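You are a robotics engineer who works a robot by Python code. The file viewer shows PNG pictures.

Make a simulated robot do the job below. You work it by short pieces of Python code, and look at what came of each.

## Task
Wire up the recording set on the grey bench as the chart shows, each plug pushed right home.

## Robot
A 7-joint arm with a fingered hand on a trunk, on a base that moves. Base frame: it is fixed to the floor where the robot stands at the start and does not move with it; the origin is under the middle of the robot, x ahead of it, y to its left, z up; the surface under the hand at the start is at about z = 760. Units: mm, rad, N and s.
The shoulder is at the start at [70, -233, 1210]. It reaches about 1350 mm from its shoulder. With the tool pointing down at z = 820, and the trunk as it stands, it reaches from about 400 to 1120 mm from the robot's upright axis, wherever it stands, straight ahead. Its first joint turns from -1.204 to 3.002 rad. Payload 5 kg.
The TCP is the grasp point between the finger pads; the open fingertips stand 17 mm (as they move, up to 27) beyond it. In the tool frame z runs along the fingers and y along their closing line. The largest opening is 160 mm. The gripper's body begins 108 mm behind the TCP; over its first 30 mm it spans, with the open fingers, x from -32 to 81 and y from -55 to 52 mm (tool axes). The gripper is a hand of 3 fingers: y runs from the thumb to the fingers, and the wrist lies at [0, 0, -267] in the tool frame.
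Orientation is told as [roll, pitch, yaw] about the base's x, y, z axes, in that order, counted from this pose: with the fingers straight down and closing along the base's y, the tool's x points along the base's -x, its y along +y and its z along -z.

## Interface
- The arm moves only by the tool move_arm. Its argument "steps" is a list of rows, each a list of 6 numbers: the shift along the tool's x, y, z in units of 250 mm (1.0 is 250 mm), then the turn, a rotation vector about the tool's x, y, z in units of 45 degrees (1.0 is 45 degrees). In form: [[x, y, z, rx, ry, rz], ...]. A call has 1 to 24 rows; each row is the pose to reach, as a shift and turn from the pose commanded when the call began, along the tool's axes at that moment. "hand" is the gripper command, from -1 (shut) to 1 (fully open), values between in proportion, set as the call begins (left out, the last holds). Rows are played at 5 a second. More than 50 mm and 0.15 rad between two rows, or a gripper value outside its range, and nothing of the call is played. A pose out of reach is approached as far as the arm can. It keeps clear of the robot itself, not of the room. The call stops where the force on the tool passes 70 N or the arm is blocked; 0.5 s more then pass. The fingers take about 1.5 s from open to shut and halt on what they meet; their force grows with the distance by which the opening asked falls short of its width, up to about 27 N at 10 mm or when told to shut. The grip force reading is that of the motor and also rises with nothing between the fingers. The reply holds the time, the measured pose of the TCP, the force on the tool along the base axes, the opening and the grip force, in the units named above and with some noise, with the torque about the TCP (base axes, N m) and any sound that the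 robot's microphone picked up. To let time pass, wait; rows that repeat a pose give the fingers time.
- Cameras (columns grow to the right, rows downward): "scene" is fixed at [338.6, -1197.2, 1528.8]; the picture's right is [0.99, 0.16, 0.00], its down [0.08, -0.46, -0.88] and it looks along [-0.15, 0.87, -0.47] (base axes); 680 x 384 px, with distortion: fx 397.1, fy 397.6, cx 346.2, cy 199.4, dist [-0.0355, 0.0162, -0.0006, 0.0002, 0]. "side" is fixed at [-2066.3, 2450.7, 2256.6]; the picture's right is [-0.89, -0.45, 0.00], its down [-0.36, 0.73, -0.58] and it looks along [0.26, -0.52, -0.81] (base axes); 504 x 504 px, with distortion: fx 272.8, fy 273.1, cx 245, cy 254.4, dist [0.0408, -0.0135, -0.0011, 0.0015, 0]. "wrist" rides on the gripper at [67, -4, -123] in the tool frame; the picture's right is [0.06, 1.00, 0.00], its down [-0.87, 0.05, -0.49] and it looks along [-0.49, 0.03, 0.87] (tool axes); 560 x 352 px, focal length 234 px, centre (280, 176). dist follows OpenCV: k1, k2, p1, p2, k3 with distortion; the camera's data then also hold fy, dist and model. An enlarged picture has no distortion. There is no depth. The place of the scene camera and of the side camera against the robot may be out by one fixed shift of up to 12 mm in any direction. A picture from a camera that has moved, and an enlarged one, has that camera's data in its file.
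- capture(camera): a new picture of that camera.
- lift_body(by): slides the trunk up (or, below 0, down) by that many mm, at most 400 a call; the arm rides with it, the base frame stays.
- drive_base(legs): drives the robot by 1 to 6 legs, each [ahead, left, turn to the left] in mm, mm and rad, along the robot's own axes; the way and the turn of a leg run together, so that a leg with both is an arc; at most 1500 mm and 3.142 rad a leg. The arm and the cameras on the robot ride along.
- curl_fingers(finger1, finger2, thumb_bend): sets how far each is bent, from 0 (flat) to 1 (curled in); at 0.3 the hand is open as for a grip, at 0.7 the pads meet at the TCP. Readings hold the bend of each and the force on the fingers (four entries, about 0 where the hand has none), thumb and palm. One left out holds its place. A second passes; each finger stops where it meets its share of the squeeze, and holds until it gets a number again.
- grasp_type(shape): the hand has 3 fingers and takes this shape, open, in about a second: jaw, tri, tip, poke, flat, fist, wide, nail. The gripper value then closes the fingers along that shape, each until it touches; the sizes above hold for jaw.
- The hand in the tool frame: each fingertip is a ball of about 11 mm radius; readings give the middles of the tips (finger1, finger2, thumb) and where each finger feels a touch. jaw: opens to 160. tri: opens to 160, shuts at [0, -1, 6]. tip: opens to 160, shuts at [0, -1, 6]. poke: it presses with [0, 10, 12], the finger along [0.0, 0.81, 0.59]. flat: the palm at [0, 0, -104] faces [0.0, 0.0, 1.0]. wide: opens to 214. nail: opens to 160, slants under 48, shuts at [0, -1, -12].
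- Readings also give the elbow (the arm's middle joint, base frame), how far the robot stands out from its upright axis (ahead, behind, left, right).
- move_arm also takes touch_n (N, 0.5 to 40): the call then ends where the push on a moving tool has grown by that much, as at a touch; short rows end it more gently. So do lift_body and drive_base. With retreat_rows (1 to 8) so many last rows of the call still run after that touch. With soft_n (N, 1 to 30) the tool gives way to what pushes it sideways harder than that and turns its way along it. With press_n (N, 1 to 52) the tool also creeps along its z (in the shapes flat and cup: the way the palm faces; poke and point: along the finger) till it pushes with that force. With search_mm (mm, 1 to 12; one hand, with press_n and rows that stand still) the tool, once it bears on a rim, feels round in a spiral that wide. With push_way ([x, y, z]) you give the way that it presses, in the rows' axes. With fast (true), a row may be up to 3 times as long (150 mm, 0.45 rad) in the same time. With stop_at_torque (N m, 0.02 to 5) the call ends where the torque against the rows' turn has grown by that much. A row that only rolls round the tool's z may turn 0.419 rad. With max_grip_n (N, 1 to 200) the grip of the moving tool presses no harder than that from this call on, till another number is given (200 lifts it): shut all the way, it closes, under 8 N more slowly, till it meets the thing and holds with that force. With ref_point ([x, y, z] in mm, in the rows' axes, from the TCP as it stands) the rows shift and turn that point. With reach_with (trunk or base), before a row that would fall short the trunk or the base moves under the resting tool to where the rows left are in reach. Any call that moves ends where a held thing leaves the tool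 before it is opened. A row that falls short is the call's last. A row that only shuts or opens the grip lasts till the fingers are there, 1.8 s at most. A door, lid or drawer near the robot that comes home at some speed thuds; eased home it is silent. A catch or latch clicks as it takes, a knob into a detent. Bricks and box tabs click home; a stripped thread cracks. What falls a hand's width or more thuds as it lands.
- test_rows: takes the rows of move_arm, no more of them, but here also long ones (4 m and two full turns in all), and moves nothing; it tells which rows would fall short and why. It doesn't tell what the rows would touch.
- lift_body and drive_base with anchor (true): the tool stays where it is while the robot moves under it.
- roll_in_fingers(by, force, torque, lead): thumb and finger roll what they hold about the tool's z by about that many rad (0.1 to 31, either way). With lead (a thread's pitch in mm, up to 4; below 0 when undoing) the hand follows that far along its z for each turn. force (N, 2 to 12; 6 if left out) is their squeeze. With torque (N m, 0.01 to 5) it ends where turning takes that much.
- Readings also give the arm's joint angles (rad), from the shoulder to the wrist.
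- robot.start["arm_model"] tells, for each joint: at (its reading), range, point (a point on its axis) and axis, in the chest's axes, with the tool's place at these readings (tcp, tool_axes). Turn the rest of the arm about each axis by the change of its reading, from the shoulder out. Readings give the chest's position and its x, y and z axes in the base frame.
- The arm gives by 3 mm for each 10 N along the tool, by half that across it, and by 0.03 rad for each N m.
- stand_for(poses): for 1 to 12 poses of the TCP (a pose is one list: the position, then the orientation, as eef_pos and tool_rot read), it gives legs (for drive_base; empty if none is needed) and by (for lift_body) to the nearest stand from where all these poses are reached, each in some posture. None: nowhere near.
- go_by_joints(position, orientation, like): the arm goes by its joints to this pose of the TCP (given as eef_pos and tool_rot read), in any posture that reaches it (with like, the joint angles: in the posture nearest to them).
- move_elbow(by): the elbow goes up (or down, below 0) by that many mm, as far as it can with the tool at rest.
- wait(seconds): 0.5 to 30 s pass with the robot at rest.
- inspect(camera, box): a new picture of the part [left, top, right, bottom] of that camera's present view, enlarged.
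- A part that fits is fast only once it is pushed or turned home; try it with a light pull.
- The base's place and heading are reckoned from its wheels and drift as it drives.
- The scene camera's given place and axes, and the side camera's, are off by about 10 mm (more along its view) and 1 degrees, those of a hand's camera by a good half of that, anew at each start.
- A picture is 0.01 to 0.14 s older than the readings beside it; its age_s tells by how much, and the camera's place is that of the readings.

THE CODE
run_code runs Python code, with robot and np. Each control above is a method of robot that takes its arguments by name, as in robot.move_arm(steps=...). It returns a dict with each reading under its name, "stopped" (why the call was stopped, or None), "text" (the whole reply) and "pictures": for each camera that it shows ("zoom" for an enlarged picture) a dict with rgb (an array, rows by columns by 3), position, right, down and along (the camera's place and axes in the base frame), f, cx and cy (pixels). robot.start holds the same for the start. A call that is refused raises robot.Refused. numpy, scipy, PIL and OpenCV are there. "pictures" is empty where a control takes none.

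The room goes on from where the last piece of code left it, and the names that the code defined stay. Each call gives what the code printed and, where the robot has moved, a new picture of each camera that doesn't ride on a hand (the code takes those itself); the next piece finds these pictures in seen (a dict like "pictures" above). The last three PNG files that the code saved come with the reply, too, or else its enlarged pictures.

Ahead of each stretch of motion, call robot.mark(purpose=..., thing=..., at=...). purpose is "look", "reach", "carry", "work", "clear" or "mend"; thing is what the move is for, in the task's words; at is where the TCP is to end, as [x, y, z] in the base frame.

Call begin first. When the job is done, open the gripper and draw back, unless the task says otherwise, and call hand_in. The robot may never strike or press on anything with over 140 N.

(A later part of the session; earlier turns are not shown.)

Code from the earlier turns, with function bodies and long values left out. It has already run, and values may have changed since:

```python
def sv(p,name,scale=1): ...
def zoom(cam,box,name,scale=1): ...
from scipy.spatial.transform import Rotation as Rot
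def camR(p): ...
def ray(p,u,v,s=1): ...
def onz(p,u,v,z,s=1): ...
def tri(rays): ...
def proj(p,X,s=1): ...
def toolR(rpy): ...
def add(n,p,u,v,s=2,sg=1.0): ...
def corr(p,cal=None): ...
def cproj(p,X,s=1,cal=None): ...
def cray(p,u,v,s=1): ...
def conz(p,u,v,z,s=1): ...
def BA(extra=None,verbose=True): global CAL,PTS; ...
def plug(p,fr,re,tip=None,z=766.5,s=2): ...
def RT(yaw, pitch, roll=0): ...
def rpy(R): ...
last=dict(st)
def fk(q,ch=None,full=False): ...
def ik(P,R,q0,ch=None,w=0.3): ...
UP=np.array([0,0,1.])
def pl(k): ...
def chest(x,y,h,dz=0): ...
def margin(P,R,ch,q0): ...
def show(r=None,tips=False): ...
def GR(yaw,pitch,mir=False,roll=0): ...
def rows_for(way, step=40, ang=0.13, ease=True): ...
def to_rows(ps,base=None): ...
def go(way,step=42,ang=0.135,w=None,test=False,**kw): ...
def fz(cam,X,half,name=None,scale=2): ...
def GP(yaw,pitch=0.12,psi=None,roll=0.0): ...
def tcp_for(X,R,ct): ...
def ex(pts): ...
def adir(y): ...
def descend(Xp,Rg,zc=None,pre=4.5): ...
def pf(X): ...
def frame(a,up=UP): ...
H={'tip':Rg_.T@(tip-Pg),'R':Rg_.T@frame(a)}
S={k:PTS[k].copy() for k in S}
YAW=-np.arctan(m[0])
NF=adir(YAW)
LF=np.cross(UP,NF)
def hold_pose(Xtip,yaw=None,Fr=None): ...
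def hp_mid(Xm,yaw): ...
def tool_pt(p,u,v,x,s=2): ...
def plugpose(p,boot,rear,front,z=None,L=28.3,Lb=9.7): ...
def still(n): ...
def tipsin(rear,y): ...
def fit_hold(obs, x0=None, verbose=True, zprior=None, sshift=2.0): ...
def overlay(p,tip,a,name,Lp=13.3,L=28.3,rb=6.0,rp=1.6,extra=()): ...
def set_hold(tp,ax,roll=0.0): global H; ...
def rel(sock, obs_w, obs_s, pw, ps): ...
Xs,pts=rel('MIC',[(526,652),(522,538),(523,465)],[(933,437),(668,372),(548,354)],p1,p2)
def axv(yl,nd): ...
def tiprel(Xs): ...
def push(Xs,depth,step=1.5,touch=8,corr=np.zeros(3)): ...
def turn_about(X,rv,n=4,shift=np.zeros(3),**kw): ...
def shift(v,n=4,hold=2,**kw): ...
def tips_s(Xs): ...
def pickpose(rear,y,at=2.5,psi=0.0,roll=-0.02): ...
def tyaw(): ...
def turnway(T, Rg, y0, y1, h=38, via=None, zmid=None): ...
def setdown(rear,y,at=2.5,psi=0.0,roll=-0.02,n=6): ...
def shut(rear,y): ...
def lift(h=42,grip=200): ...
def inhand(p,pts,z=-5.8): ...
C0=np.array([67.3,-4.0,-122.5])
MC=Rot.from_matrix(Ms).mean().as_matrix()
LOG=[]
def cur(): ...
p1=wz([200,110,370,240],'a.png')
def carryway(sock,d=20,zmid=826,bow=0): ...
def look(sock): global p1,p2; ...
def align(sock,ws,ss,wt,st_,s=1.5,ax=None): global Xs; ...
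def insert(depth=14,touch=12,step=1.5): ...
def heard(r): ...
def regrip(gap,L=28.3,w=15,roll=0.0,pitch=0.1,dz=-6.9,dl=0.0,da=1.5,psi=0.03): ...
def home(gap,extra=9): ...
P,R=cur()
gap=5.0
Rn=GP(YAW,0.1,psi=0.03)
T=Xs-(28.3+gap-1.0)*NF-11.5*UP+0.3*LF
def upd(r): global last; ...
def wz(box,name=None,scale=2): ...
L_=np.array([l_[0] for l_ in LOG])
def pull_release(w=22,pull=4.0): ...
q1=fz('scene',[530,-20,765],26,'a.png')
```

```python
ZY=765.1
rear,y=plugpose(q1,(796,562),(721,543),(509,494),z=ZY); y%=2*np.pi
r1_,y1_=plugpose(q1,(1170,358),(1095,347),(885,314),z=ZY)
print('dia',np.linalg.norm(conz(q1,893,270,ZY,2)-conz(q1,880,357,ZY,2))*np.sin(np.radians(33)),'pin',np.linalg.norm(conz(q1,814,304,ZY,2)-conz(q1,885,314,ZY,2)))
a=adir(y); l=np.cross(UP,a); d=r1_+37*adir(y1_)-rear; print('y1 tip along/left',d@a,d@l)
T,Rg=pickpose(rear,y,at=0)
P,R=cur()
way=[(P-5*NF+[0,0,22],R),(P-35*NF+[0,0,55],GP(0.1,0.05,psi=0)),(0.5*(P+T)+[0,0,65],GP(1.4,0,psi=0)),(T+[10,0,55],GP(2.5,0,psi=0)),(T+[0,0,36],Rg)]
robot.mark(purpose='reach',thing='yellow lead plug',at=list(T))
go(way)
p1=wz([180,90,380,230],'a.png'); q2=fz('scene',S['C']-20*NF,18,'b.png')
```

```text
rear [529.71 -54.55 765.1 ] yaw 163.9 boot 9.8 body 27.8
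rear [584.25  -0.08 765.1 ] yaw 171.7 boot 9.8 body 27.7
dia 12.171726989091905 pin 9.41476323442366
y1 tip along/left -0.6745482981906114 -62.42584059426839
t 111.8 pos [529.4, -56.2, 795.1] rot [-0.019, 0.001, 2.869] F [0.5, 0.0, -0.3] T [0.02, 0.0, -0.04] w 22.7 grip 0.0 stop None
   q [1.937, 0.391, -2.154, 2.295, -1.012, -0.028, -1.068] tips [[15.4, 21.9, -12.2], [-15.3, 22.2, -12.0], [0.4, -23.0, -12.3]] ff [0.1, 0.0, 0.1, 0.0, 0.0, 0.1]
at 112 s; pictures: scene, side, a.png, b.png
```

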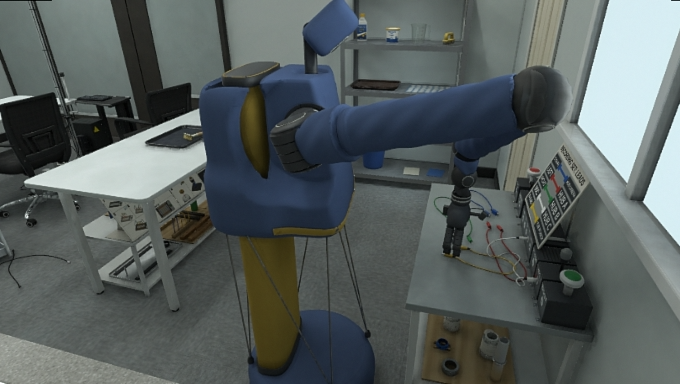

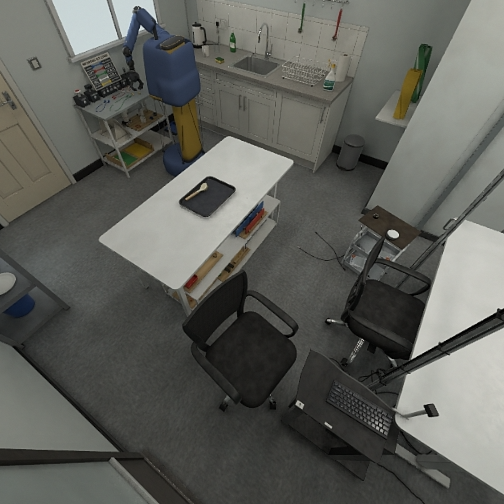

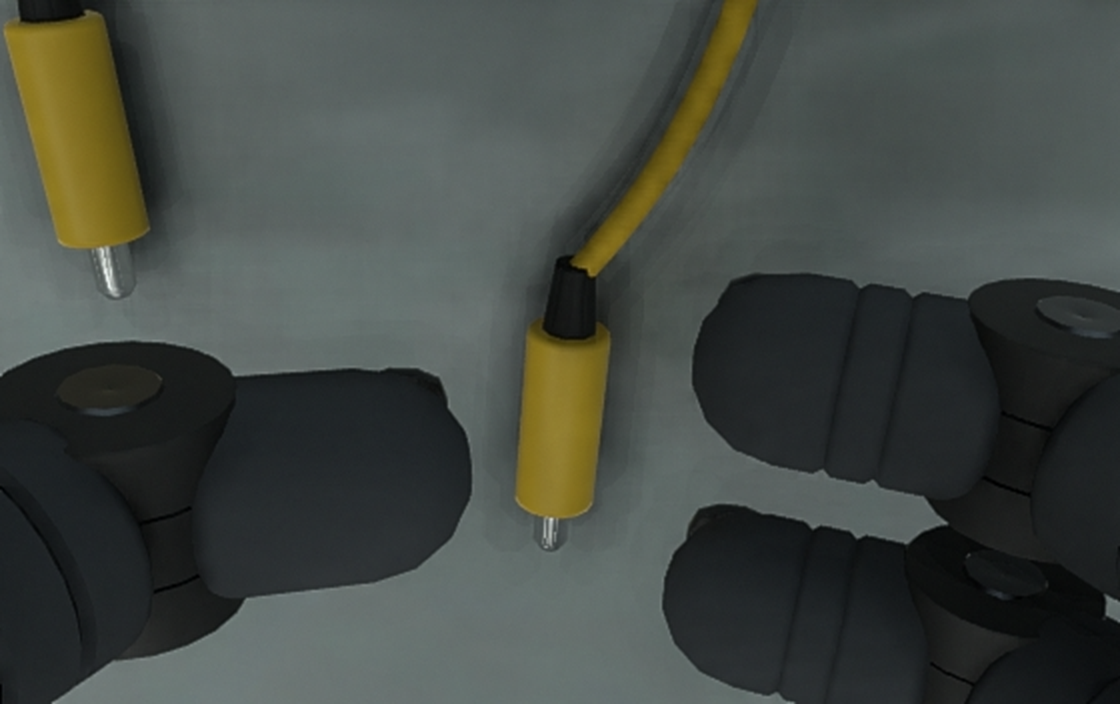

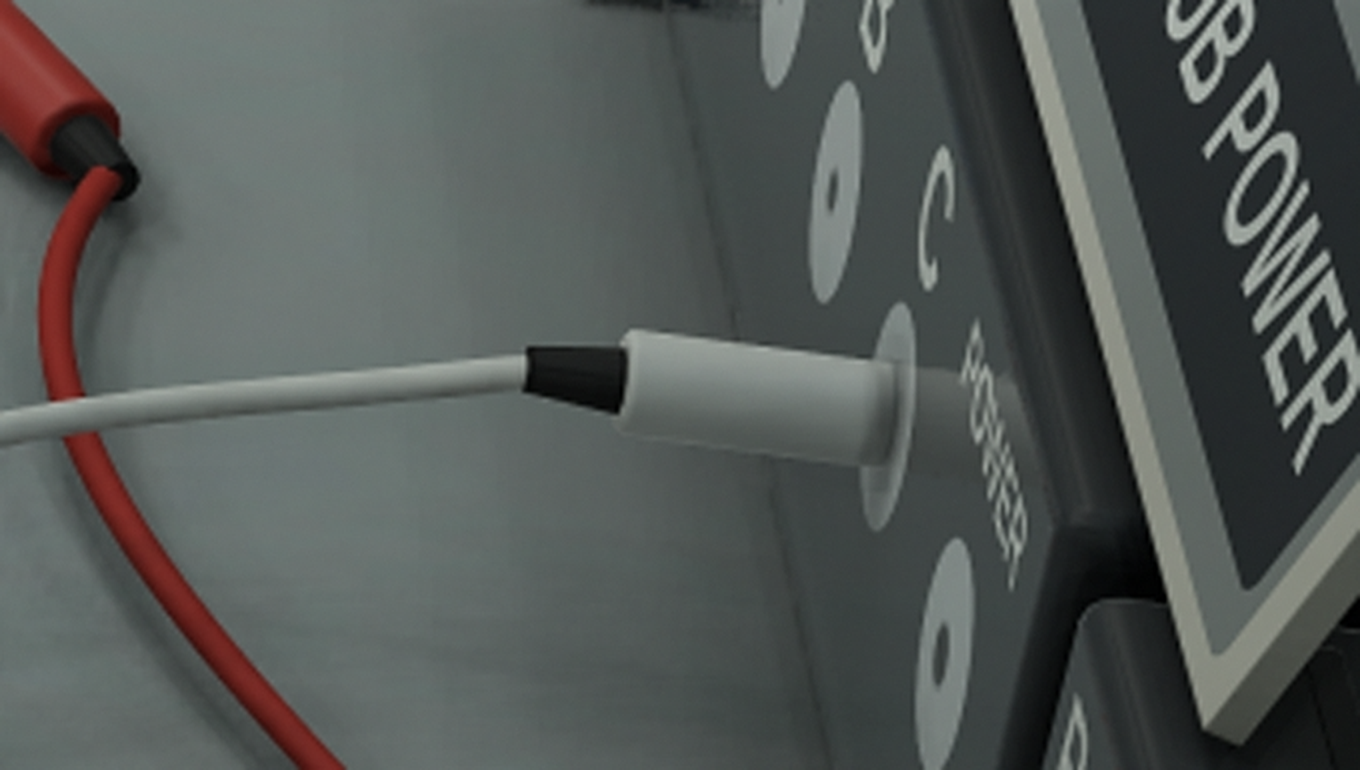

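```python
def setdown(rear,y,at=0.0,psi=0.0,roll=-0.02,n=6,dl=0.0):
    T,Rg=pickpose(rear,y,at,psi,roll); T=T+dl*np.cross(UP,adir(y))
    go([(T+[0,0,10],Rg),(T+[0,0,2.0],Rg)],step=14)
    upd(robot.move_arm(steps=still(n),press_n=3)); show(); tipsin(rear,y)
rear,y=plugpose(p1,(576,266),(569,336),(555,502),z=ZY,L=28); y%=2*np.pi
setdown(rear,y,at=-0.3)
p1=wz([200,110,370,240],'a.png')
```

```text
rear [526.73 -54.67 765.1 ] yaw 163.6 boot 10.6 body 28.0
t 112.8 pos [527.4, -56.1, 761.9] rot [-0.02, 0.002, 2.853] F [1.0, 0.8, 0.2] T [0.01, -0.03, -0.02] w 22.7 grip 0.0 stop None
   q [1.883, 0.384, -2.175, 2.276, -1.004, -0.086, -1.072] tips [[15.4, 21.9, -12.2], [-15.3, 22.2, -12.0], [0.4, -23.0, -12.3]] ff [0.1, 0.0, 0.0, 0.0, 0.1, 0.0]
t 114.5 pos [528.0, -54.2, 758.8] rot [-0.02, 0.004, 2.853] F [0.4, -0.8, 3.4] T [-0.05, 0.0, 0.02] w 23.0 grip 0.1 stop None
   q [1.876, 0.382, -2.176, 2.271, -1.004, -0.091, -1.073] tips [[15.4, 21.9, -12.2], [-15.3, 22.2, -12.0], [0.4, -23.0, -12.3]] ff [1.0, 2.0, 0.1, 0.0, 0.4, 0.0]
tips (along,left,height) [array([-16.06,  21.84,  10.72]), array([14.64, 22.02, 10.43]), array([ -1.22, -23.11,  11.67])] touch [array([-15.79,  21.64,   0.82]), array([14.51, 21.33,  0.54]), array([ -1.45, -23.02,   0.66])]
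at 114 s; pictures: scene, side, a.png
```

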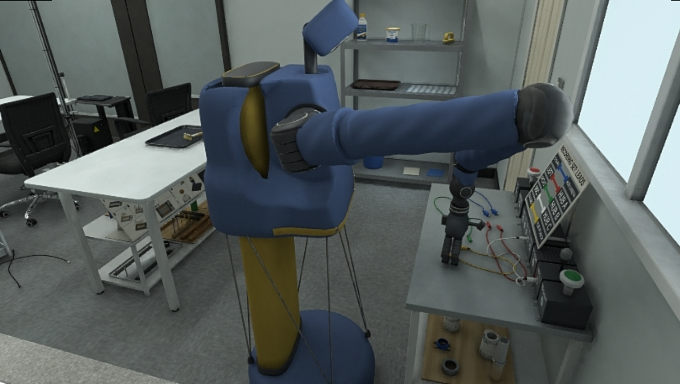

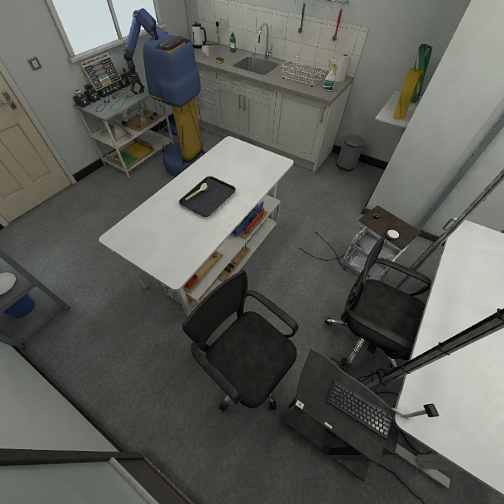

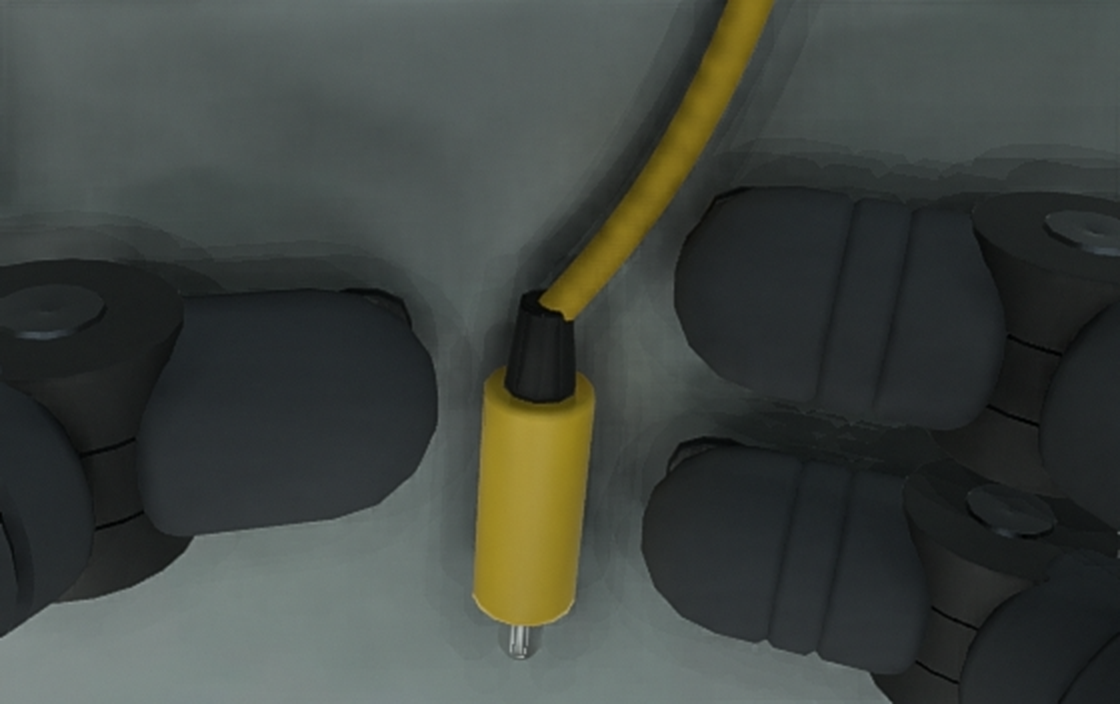

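```python
inhand(p1,[(546,303),(539,391),(524,600)],z=-6.3)
shut(rear,y)
p1=wz([200,110,370,240],'b.png')
```

```text
[array([ 8.56, -0.75, -6.3 ]), array([-2.06, -0.76, -6.3 ]), array([-31.  ,  -0.61,  -6.3 ])]
t 116.4 pos [527.5, -54.3, 758.6] rot [-0.02, 0.002, 2.853] F [0.8, -0.8, 2.2] T [-0.03, 0.02, 0.0] w 5.3 grip 5.1 stop None
   q [1.876, 0.382, -2.176, 2.272, -1.004, -0.093, -1.073] tips [[14.8, 7.3, -11.7], [-14.8, 14.7, -11.7], [0.6, -18.5, -13.5]] ff [0.3, 4.2, 0.0, 0.0, 4.4, 0.1]
tips (along,left,height) [array([-15.06,   7.49,  10.31]), array([14.57, 14.78, 10.11]), array([ -0.94, -18.32,  12.6 ])] touch [array([-14.88,   6.78,  -0.08]), array([15.64, 10.16,  4.3 ]), array([ 1.69, -8.3 ,  8.79])]
at 116 s; pictures: scene, side, b.png
```

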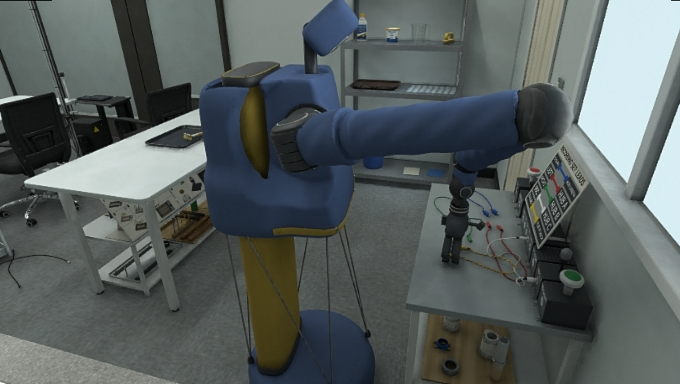

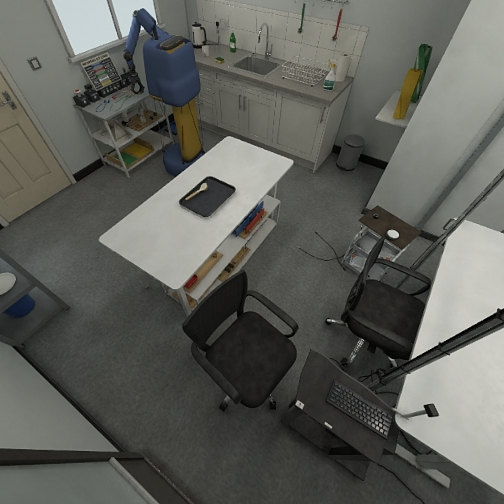

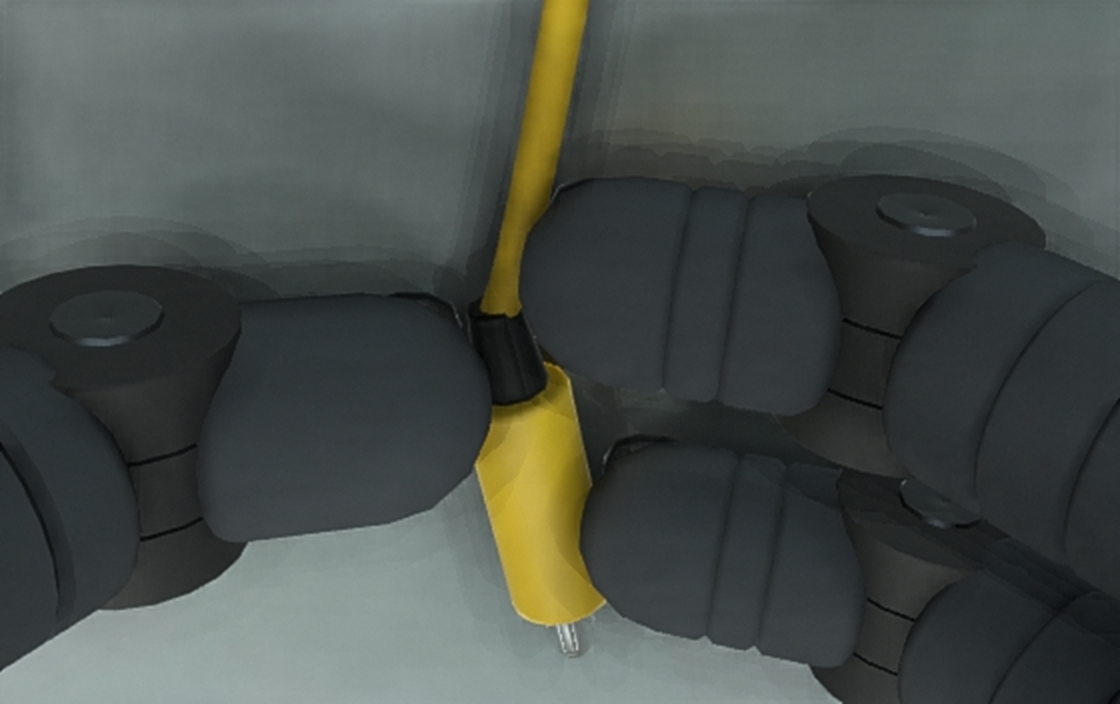

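```python
robot.mark(purpose='carry',thing='yellow plug to POWER',at=list(S['POW']-55*NF))
P,R=cur()
go([(P+[0,0,12],R)],step=2.0,hand=-1,max_grip_n=24); print(last.get('touch'))
p1=wz([200,110,370,240],'a.png'); p2=fz('scene',cur()[0],20,'b.png')
```

```text
t 117.9 pos [528.6, -56.6, 769.6] rot [-0.022, 0.004, 2.853] F [0.2, 0.0, -0.2] T [0.02, -0.01, -0.03] w 2.8 grip 16.8 stop None
   q [1.892, 0.391, -2.166, 2.281, -1.011, -0.075, -1.068] tips [[14.9, 5.6, -11.9], [-14.8, 14.7, -11.7], [0.2, -15.1, -13.7]] ff [1.1, 6.6, 0.1, 0.0, 12.9, 0.0]
[[10.5, -2.0, -9.6], [-16.4, 6.6, -9.2], [-2.7, -6.8, -11.2]]
at 118 s; pictures: scene, side, a.png, b.png
```

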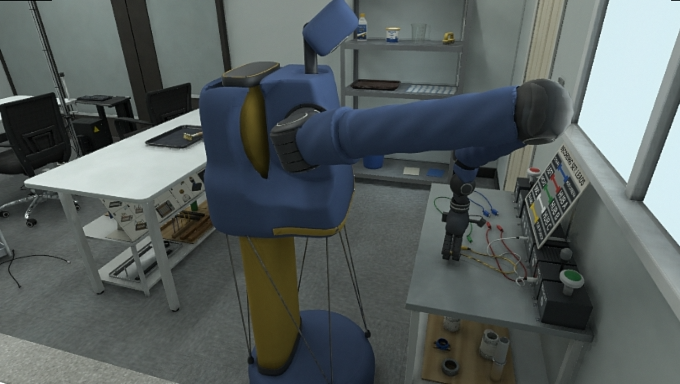

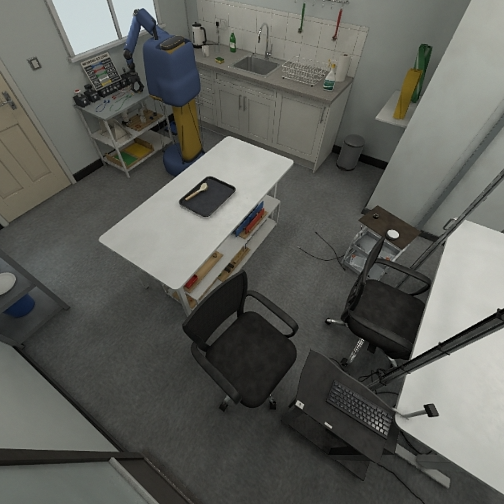

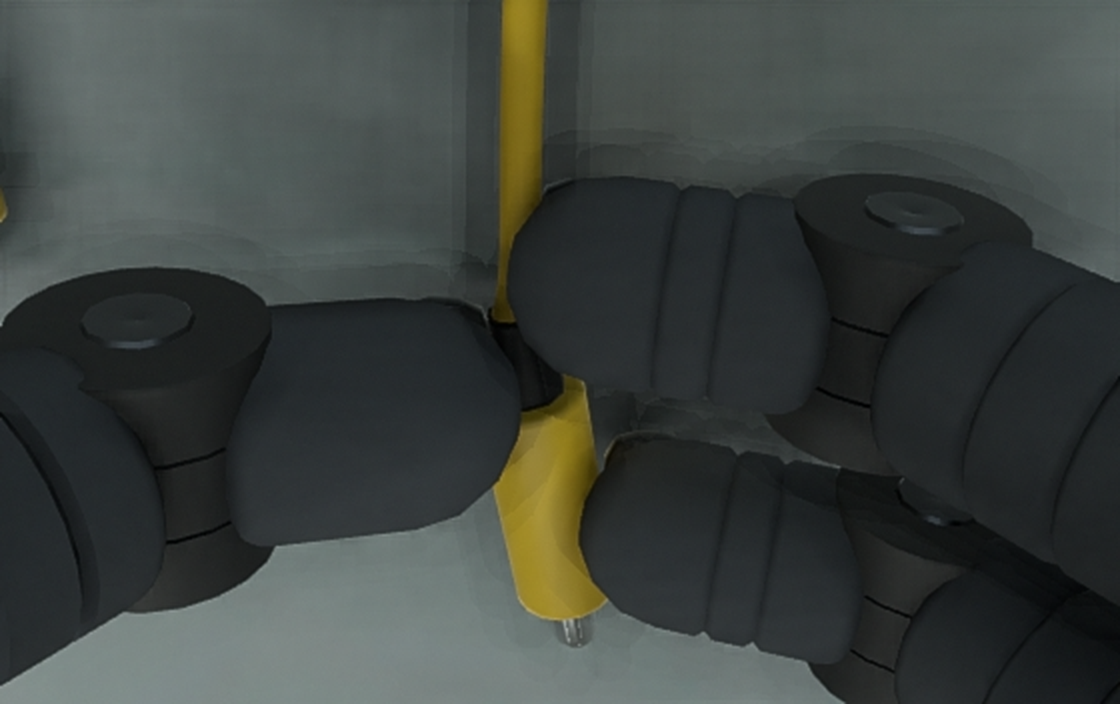

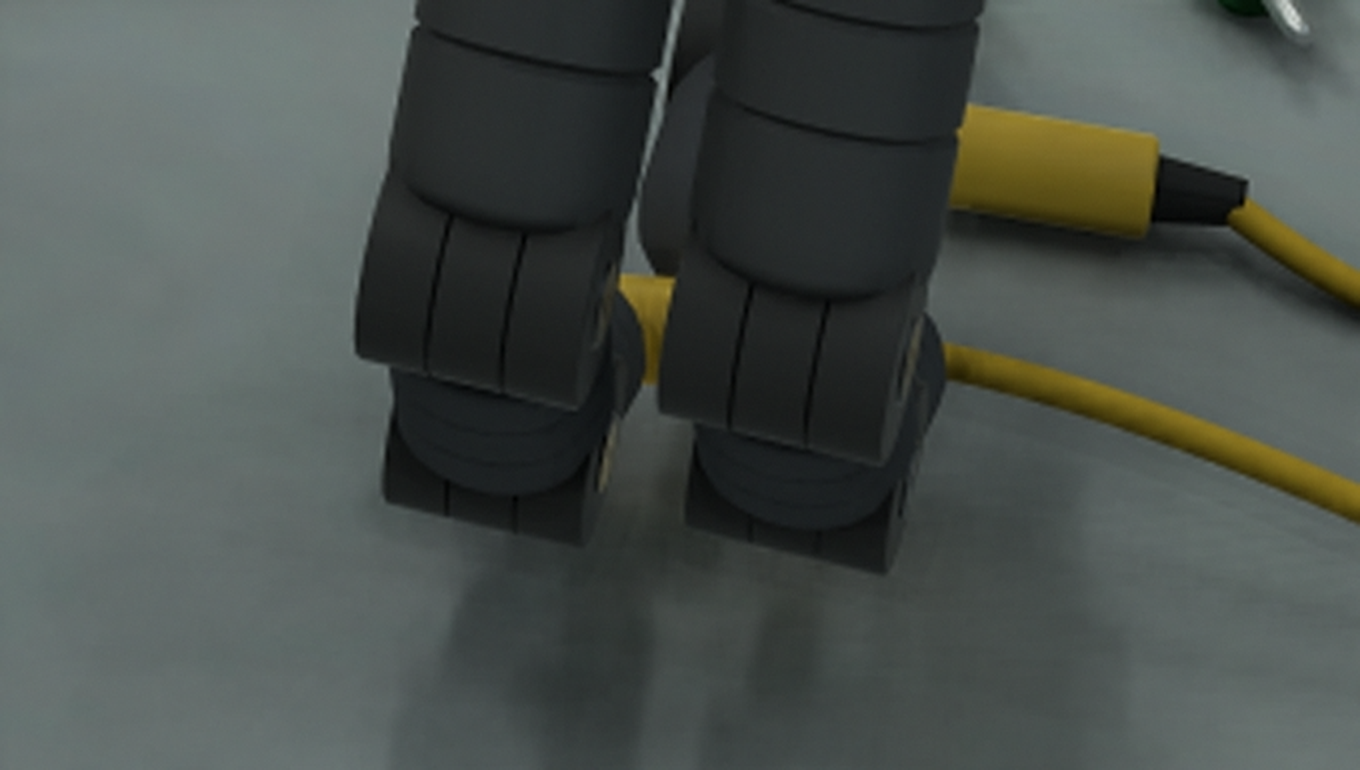

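```python
LP=9.4
tp,ax=fit_hold([(p1,573,633,2.5),(p1,564,593,LP),(p1,533,402,LP+28)],zprior=(LP+25,-8.5,0.7))
set_hold(tp,ax)
P,R=cur()
way=[(P+[0,0,28],R)]+carryway('POW')
go(way,test=True); go(way); print(last.get('touch')); look('POW'); fz('scene',[620,-50,765],70,'c.png');
```

```text
tip [-38.54   6.04  -5.79] yaw(left) 11.6  nose-down 4.5 scene shift [0. 0.] res [-0.36  0.17  0.45 -0.22 -0.09  0.05  0.    0.   -0.01]
25 every row is in reach
fingertips at the last pose, as now bent (base frame): [[698.0, -88.0, 805.0], [729.0, -88.0, 807.0], [705.0, -112.0, 807.0]]
t 124.3 pos [709.1, -97.8, 791.1] rot [0.017, -0.068, -0.337] F [0.3, 0.1, 0.4] T [0.01, -0.01, 0.0] w 0.1 grip 16.6 stop None
   q [1.798, 0.503, -2.012, 1.946, -1.19, -0.009, 1.749] tips [[15.4, 3.9, -11.5], [-14.7, 13.0, -10.0], [-0.3, -13.9, -12.9]] ff [0.9, 8.4, 0.0, 0.0, 15.6, 0.0]
[[8.6, -1.4, -6.7], [-17.1, 5.5, -6.3], [-3.0, -6.6, -8.0]]
at 124 s; pictures: scene, side, a.png, b.png, c.png
```

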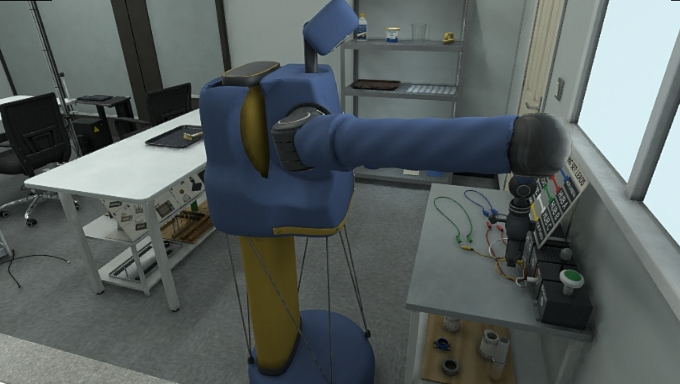

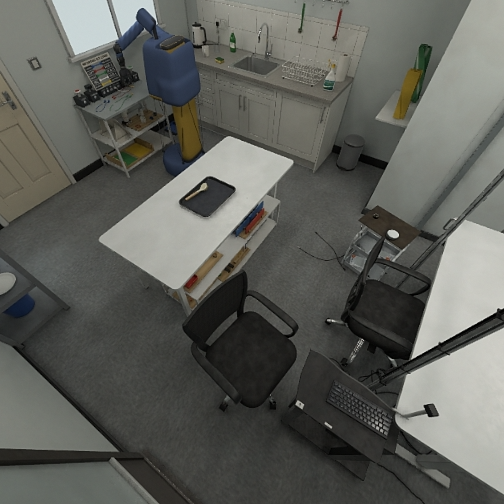

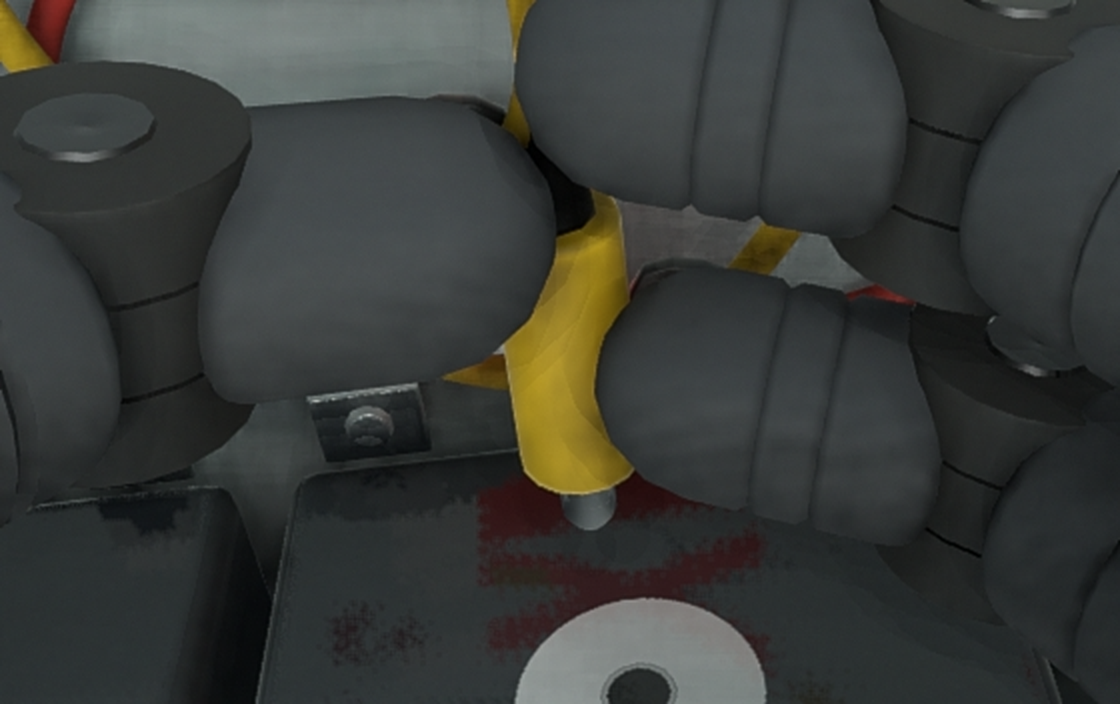

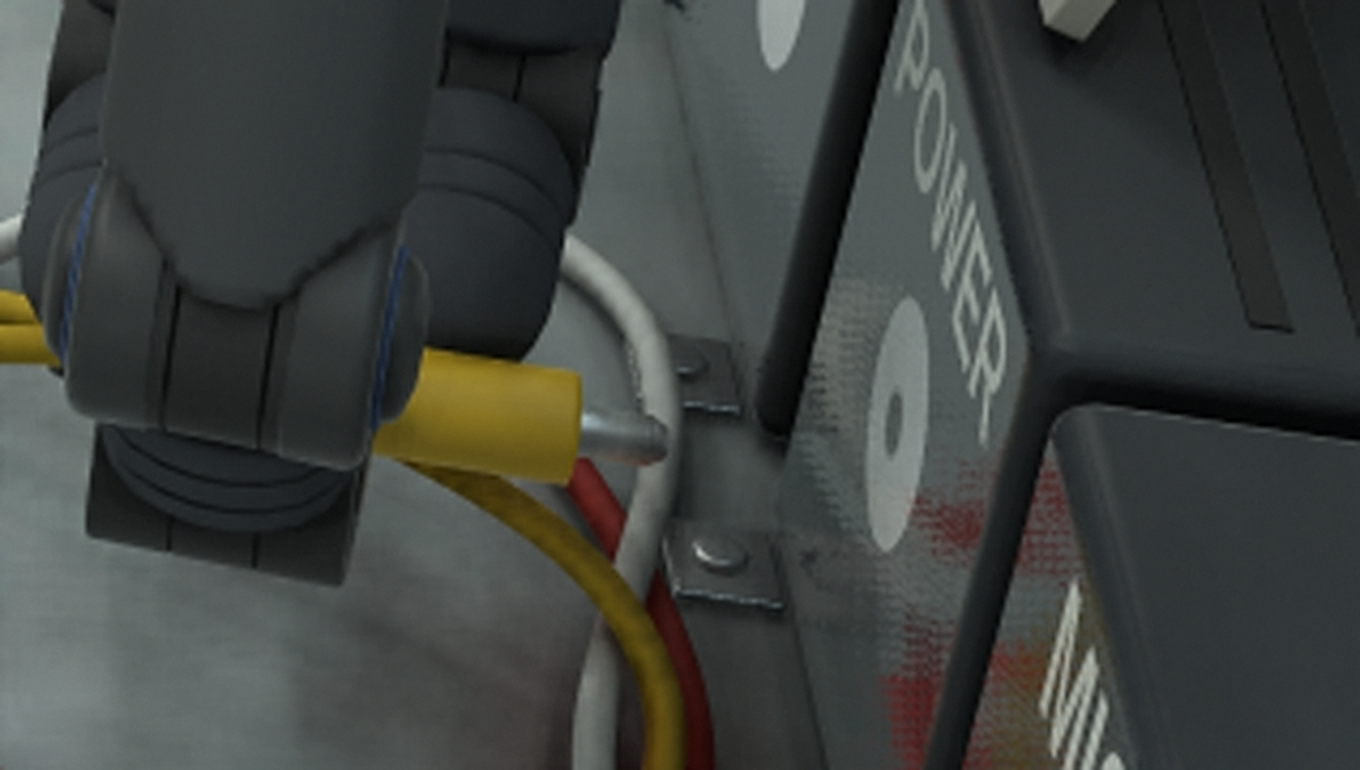

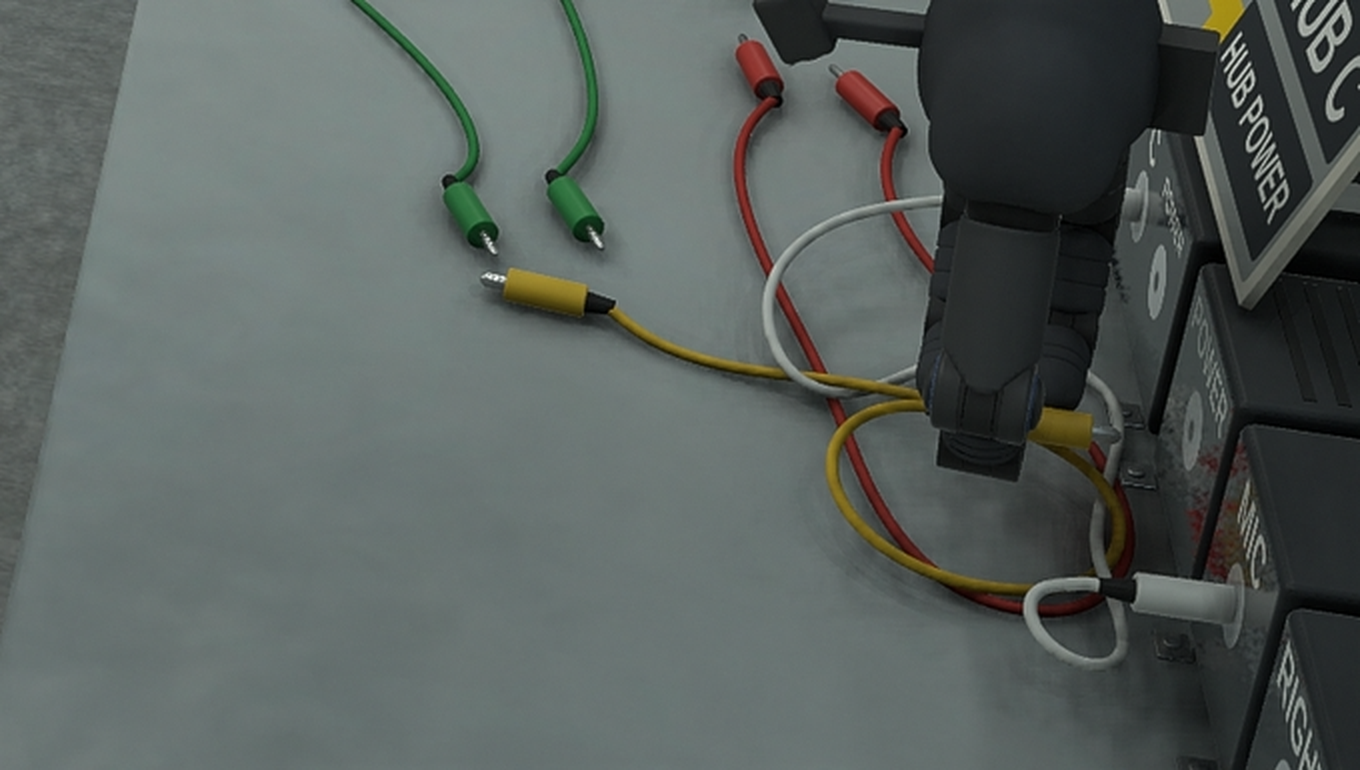

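```python
def line_plane(p,a_,b_,s=2):
    o,d1=cray(p,*a_,s); o,d2=cray(p,*b_,s); n=np.cross(d1,d2); return n/np.linalg.norm(n)
def axis_from(edges):
    # edges: silhouette lines (pic,a,b); the axis lies in each tangent plane
    N=np.array([line_plane(*e) for e in edges]); v=np.linalg.svd(N)[2][-1]; v=v*np.sign(v@NF)
    print('axis left/up deg',np.degrees([v@LF,v[2]])); a_=cur()[1].T@v; print('in hand yaw %.1f nose-down %.1f'%(np.degrees(np.arctan2(a_[1],-a_[0])),np.degrees(np.arcsin(a_[2])))); return a_
ax=axis_from([(p1,(505,345),(524,465)),(p1,(620,205),(628,290)),(p2,(425,349),(578,372)),(p2,(375,453),(570,484))])
rel('POW',[(638,686),(589,508),(583,462)],[(893,424),(645,440),(577,426)],p1,p2)
align('POW',(638,686),(893,424),(589,508),(645,440),s=2.5,ax=ax)
P,R=cur(); Pn,Rn=hold_pose(Xs+LP*NF)
for t in last['fingertips']+[[-23.8,41,-19]]: print(frame(NF).T@(Pn+Rn@np.array(t)-Xs))
```

```text
axis left/up deg [-2.33  1.16]
in hand yaw 9.6 nose-down 2.8
socket [ 768.19 -107.41  801.6 ] off map [-0.59 -0.41  0.01] [0.4 0.4]
  rel [-22.72  -2.22  -4.54] [0.51 0.51]
  rel [-29.27  -1.95  -4.26] [0.52 0.52]
socket [ 768.19 -107.41  801.6 ] off map [-0.59 -0.41  0.01] [0.4 0.4]
  rel [-22.72  -2.22  -4.54] [0.51 0.51]
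tip in hand [-38.54   6.04  -5.79] -> [-39.63   3.99  -2.89]
[-45.24   9.07   5.92]
[-14.01  13.03   5.96]
[-32.8  -11.1    7.94]
[-0.84 39.13 15.62]
at 124 s; pictures: none, as the robot has not moved
```

```python
robot.mark(purpose='work',thing='yellow plug into POWER',at=list(hold_pose(Xs+LP*NF)[0]))
go([hold_pose(Xs-10*NF),hold_pose(Xs-3*NF)],step=6); v=tiprel(Xs); look('POW')
```

```text
t 125.4 pos [726.3, -100.1, 799.0] rot [0.013, -0.053, -0.298] F [0.2, 0.2, 0.0] T [0.02, 0.03, 0.01] w 0.1 grip 16.8 stop None
   q [1.813, 0.496, -2.021, 1.901, -1.183, 0.037, 1.672] tips [[15.4, 3.9, -11.5], [-14.7, 13.0, -10.0], [-0.3, -13.9, -12.9]] ff [0.8, 8.1, 0.0, 0.1, 15.5, 0.1]
tip rel [-2.06 -0.68  1.7 ] axis left/up deg [-0.06  0.28] F [0.17 0.22 0.  ]
at 125 s; pictures: scene, side, a.png, b.png
```

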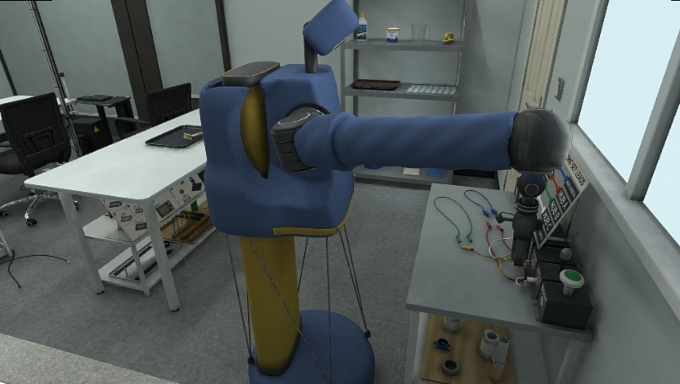

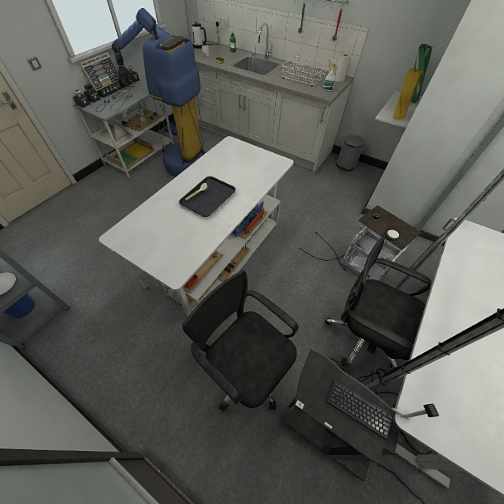

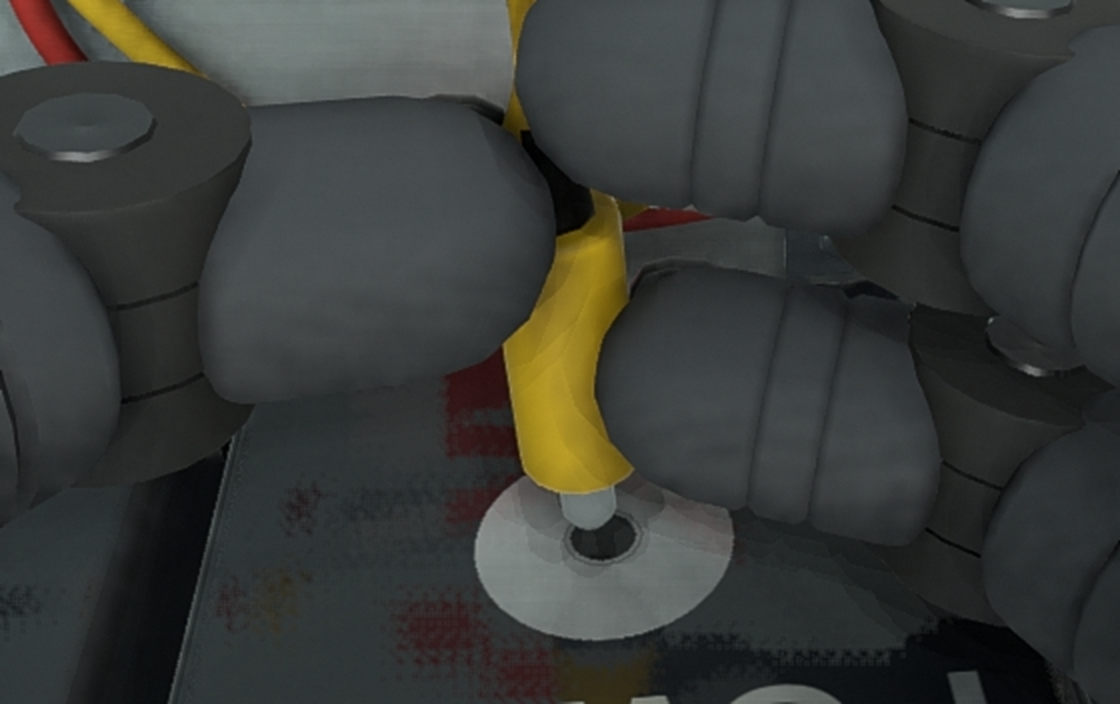

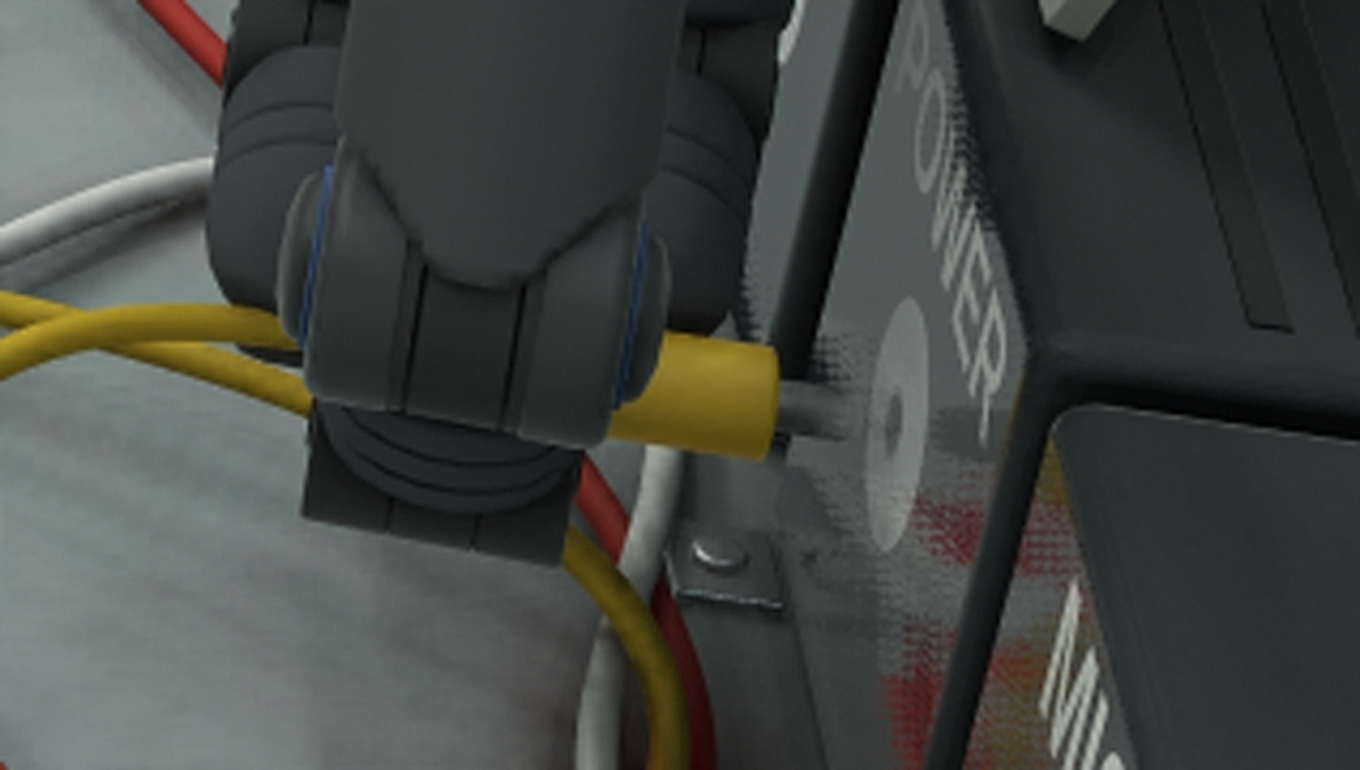

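```python
def trim(sock,ws,ss,wt,st_,s):
    global Xs
    Xs,pts=rel(sock,[ws,wt],[ss,st_],p1,p2); P,R=cur(); H['tip']=R.T@(pts[0]-P)+s*H['R'][:,0]
    v=frame(NF).T@(pts[0]-Xs); v[0]+=s; return v
def drive(v,depth,extra=8.5,touch=36,step=1.6,**kw):
    P,R=cur(); c=-v[1]*LF-v[2]*UP; L=depth+extra-v[0]; n=int(np.ceil(L/step))
    ps=[(P+c+0.3*NF,R)]+[(P+c+NF*L*i/n,R) for i in range(1,n+1)]
    r=upd(robot.move_arm(steps=to_rows(ps+[ps[-1]]),touch_n=touch,**kw)); show(); tiprel(Xs); tips_s(Xs); print(heard(r)); return r
v=trim('POW',(602,536),(893,424),(588,506),(841,414),2.5); print(v)
r=drive(v,LP,hand=-1,max_grip_n=200); look('POW')
```

```text
socket [ 768.63 -107.31  802.11] off map [-0.17 -0.25  0.52] [0.28 0.28]
  rel [-5.24 -0.97  0.92] [0.01 0.01]
[-2.74 -0.97  0.92]
t 128.6 pos [738.8, -100.4, 795.4] rot [0.011, -0.063, -0.271] F [-29.4, 2.1, 0.4] T [-0.02, -0.64, 0.61] w 0.1 grip 27.2 stop None
   q [1.806, 0.487, -2.025, 1.866, -1.18, 0.033, 1.623] tips [[14.7, 5.4, -11.5], [-15.1, 11.5, -10.8], [-0.3, -13.9, -12.9]] ff [1.5, 28.6, 0.1, 0.0, 31.9, 0.0]
tip rel [ 9.48  1.48 -1.3 ] axis left/up deg [1.44 0.91] F [-29.43  -1.69   0.4 ]
tips [array([-44.71,  10.48,   3.6 ]), array([-14.37,  12.3 ,   4.88]), array([-32.71, -10.76,   5.75])] touch [array([-38.72,   3.81,  -0.53]), array([-0.39, 49.91, 31.62]), array([-29.59,  -3.76,  -0.35])] F [-29.43  -1.69   0.4 ]
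['heard: snap']
at 129 s; pictures: scene, side, a.png, b.png
```

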